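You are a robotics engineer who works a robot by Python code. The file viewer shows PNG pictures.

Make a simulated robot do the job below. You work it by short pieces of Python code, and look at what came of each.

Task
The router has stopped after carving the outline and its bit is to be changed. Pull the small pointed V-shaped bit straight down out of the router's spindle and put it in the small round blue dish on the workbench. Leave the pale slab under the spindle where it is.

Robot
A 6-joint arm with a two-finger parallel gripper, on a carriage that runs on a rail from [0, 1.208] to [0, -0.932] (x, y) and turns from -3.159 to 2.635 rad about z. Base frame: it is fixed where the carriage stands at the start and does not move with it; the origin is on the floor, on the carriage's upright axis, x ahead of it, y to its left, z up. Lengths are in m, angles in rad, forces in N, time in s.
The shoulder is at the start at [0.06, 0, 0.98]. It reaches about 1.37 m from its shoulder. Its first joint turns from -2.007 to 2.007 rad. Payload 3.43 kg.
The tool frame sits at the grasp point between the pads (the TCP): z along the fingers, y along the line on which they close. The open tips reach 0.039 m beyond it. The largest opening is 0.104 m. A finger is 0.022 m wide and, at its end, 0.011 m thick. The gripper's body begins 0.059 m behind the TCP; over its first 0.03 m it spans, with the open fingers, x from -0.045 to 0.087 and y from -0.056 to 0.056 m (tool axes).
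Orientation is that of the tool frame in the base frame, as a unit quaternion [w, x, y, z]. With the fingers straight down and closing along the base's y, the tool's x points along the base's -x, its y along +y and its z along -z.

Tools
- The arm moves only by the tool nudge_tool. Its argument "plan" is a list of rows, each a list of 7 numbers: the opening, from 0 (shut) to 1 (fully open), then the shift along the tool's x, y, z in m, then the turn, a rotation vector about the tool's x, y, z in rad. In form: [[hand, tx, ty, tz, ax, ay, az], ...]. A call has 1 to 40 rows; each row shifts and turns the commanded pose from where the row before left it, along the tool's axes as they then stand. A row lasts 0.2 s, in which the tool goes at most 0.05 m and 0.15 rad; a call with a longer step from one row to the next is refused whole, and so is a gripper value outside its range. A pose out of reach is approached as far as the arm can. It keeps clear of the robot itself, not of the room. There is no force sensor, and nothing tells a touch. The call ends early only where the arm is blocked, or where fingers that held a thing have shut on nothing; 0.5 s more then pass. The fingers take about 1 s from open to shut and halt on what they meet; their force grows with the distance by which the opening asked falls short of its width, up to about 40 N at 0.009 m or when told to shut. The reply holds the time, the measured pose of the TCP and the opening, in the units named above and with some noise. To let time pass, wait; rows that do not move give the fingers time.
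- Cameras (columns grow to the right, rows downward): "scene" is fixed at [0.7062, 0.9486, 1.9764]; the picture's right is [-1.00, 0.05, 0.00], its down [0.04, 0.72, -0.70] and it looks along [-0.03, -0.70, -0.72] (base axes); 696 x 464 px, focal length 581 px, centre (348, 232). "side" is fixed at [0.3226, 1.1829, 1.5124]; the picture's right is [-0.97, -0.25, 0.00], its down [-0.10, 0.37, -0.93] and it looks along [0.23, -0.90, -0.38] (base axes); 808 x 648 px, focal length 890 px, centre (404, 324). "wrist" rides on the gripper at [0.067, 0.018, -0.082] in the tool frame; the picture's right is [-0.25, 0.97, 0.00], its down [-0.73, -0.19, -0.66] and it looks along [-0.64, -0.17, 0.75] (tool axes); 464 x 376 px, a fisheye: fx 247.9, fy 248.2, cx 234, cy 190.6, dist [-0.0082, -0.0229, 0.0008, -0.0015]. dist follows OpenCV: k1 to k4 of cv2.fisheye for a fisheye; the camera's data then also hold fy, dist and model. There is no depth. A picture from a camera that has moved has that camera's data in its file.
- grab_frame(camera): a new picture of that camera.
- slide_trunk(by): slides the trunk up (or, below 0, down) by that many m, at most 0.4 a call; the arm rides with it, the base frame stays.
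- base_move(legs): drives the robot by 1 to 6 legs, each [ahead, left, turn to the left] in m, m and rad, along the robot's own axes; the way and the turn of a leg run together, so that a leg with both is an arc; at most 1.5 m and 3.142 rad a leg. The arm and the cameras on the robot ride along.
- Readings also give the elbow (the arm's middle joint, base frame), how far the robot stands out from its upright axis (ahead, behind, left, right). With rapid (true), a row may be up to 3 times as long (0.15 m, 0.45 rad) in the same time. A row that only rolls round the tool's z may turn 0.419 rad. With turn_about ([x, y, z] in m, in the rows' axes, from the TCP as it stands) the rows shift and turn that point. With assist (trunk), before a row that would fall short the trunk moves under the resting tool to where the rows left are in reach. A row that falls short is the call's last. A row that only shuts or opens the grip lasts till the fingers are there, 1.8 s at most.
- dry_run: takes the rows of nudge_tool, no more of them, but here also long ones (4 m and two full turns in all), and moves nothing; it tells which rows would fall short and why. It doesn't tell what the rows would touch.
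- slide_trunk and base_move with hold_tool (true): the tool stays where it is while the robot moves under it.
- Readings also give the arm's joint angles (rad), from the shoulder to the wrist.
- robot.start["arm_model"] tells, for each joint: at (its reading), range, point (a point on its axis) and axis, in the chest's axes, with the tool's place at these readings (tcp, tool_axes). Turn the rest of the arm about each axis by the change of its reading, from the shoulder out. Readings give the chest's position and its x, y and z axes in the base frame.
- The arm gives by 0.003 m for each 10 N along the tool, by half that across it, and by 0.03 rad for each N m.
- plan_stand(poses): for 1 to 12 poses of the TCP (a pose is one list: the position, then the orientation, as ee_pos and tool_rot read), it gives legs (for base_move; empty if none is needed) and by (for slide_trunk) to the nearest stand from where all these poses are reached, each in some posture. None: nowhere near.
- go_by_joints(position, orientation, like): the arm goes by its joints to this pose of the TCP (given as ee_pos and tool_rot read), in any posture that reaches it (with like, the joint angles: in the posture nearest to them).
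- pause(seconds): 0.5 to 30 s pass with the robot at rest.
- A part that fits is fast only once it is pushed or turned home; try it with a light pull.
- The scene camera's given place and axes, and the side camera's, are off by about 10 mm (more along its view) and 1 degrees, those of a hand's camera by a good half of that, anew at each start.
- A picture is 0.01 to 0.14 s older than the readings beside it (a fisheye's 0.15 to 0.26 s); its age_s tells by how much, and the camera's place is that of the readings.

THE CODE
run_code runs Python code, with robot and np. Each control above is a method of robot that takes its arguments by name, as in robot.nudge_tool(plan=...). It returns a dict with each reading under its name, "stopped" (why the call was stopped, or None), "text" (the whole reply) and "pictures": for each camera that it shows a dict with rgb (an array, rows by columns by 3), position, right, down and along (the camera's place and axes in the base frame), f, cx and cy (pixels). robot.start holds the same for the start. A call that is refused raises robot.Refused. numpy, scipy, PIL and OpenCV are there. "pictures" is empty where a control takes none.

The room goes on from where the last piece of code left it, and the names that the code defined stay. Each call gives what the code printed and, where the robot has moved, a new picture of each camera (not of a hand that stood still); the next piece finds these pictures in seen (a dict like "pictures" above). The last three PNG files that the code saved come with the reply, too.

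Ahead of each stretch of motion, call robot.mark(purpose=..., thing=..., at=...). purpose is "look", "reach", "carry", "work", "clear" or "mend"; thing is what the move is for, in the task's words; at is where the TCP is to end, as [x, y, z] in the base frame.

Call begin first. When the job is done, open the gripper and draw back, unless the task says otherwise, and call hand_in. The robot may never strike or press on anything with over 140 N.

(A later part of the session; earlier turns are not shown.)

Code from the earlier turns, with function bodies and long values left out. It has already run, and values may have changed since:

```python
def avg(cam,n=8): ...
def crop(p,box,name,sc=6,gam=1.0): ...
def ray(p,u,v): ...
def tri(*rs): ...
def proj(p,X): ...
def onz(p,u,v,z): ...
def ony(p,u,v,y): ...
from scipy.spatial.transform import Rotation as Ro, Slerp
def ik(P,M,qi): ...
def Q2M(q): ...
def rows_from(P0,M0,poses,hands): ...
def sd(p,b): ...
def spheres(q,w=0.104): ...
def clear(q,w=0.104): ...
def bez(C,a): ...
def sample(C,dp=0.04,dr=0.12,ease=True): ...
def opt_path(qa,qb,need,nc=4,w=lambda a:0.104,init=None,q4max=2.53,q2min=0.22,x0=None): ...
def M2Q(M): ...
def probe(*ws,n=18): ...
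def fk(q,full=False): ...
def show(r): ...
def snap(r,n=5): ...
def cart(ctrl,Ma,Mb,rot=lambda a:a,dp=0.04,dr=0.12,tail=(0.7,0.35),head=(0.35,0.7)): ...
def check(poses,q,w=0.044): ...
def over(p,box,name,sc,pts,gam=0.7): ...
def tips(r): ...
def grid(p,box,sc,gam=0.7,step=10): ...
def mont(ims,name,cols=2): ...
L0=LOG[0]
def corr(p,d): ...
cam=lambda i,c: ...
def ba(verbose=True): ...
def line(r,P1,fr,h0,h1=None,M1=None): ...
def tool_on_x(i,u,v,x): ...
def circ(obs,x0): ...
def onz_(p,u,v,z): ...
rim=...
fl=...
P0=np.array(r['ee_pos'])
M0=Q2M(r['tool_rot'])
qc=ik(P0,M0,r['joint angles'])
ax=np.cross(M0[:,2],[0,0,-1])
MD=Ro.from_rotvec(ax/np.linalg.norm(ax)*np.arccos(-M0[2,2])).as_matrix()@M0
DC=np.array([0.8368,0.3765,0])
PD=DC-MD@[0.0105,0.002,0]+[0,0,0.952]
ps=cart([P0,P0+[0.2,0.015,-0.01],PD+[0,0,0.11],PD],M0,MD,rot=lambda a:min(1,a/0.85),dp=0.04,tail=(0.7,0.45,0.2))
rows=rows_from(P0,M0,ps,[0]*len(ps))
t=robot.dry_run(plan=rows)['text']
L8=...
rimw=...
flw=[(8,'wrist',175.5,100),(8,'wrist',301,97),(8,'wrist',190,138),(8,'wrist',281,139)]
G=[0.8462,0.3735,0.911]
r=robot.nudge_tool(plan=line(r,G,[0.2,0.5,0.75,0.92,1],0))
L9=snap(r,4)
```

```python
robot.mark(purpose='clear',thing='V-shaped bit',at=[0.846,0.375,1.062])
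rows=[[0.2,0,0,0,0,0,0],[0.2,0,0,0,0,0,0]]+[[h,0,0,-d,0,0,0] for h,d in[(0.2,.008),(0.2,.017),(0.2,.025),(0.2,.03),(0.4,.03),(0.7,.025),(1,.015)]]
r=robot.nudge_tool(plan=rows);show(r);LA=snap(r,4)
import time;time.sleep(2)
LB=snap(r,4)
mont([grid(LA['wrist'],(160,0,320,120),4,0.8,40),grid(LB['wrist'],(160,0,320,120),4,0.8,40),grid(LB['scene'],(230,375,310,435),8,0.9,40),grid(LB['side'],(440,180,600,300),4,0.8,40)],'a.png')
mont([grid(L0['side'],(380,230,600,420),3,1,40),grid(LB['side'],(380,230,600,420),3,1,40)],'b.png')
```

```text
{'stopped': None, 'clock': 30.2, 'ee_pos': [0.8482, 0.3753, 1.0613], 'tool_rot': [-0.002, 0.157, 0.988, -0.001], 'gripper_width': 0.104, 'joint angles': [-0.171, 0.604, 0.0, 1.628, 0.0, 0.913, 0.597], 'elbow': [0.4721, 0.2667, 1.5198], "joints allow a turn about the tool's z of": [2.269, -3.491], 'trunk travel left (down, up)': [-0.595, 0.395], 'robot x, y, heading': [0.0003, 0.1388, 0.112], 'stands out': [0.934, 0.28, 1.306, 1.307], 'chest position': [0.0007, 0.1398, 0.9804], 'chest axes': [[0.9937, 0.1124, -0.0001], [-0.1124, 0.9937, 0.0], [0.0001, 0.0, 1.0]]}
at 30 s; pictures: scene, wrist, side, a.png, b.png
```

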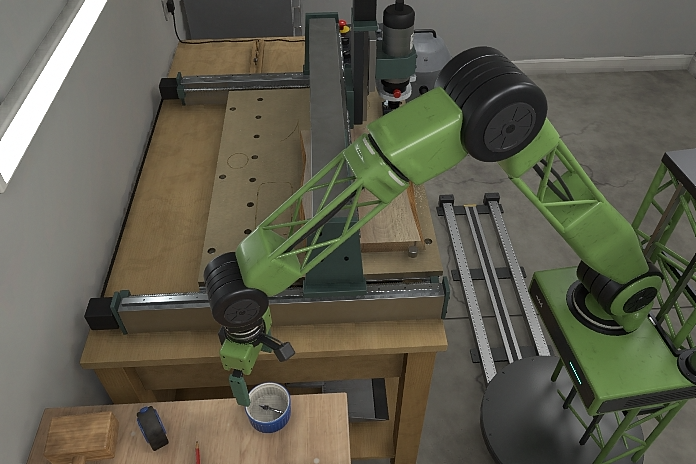

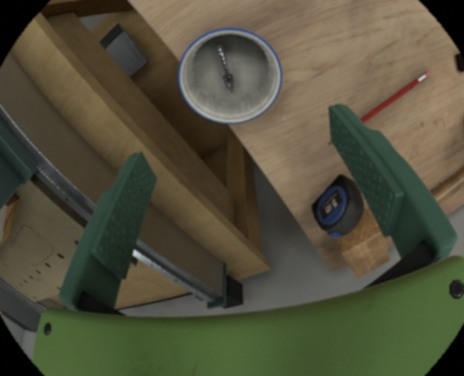

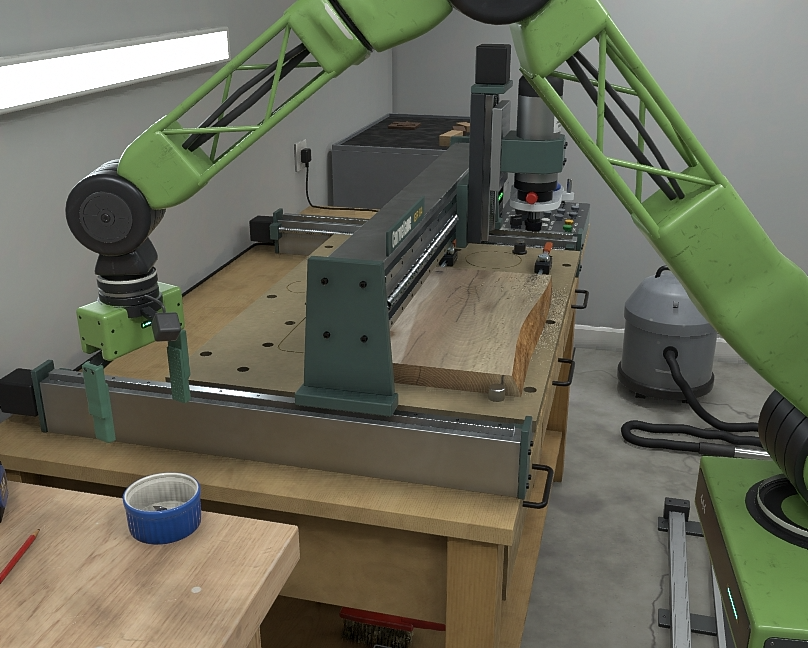

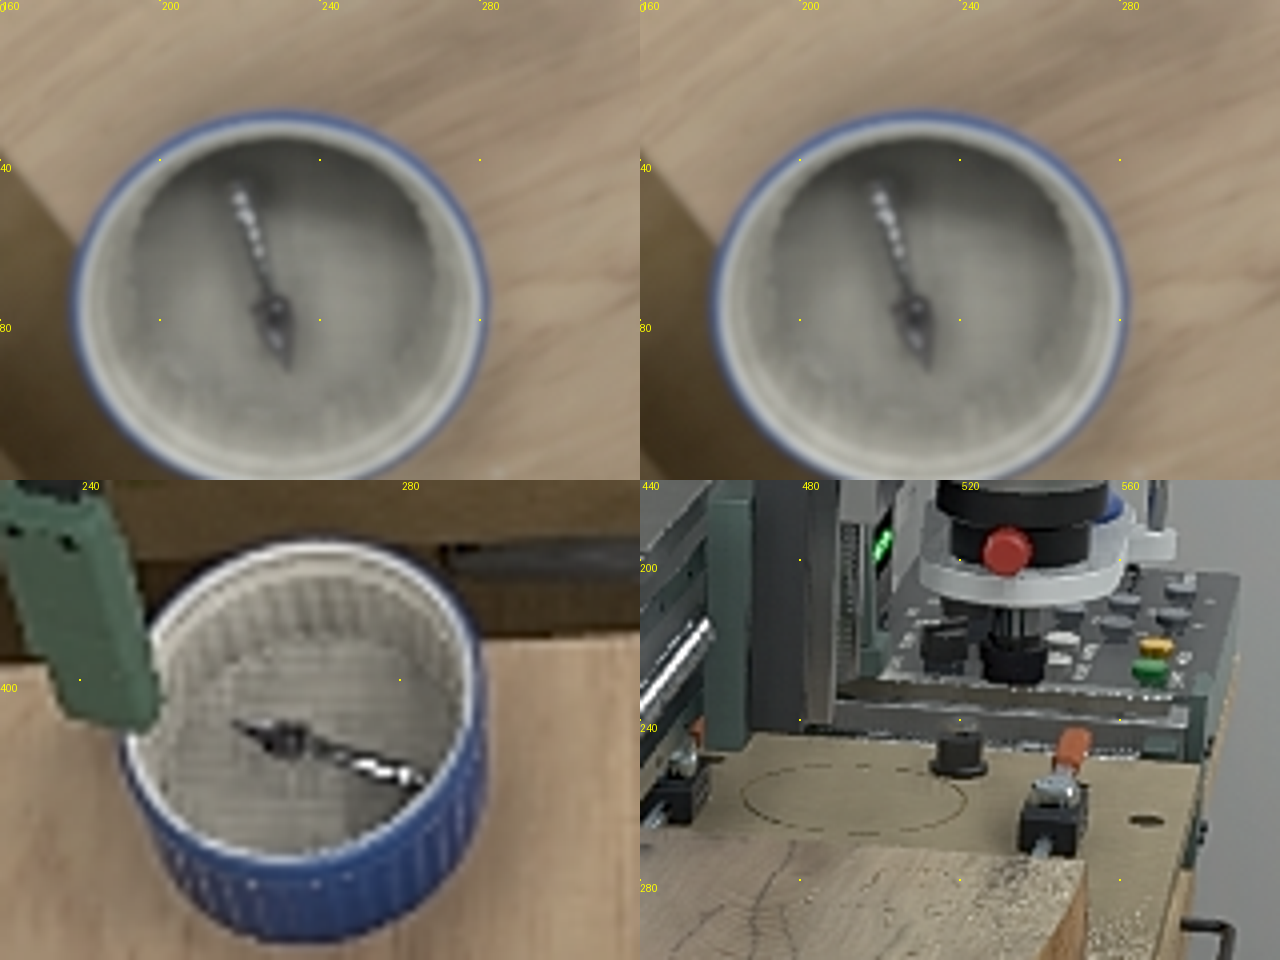

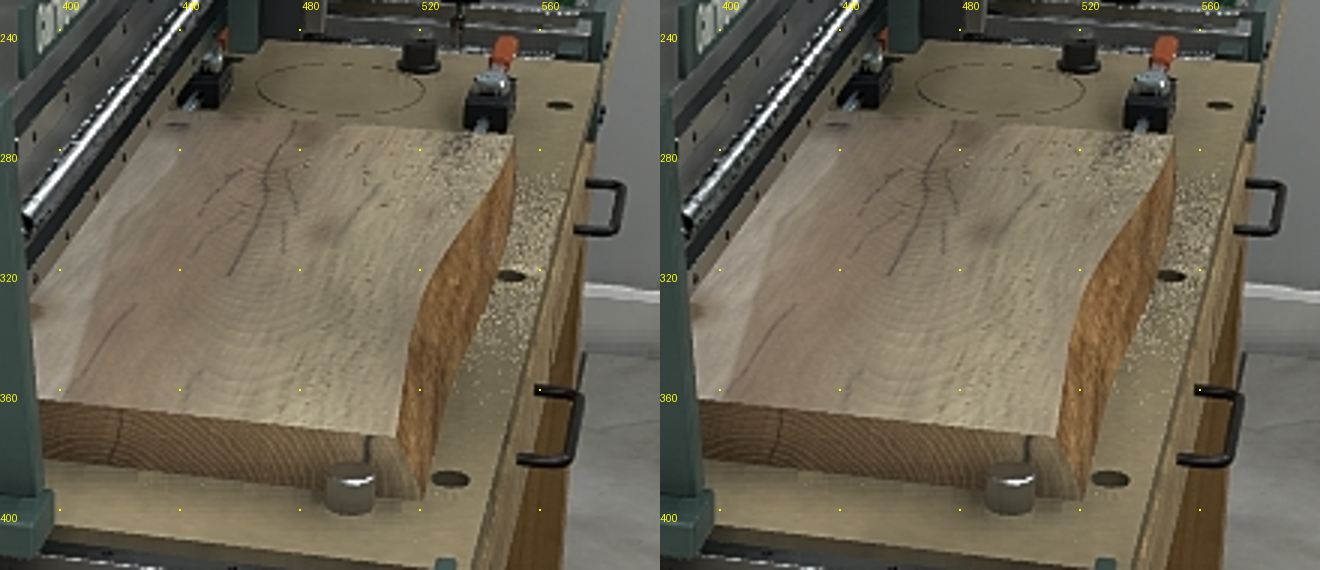

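Request:
hand_in()

```text
Handed in.
```

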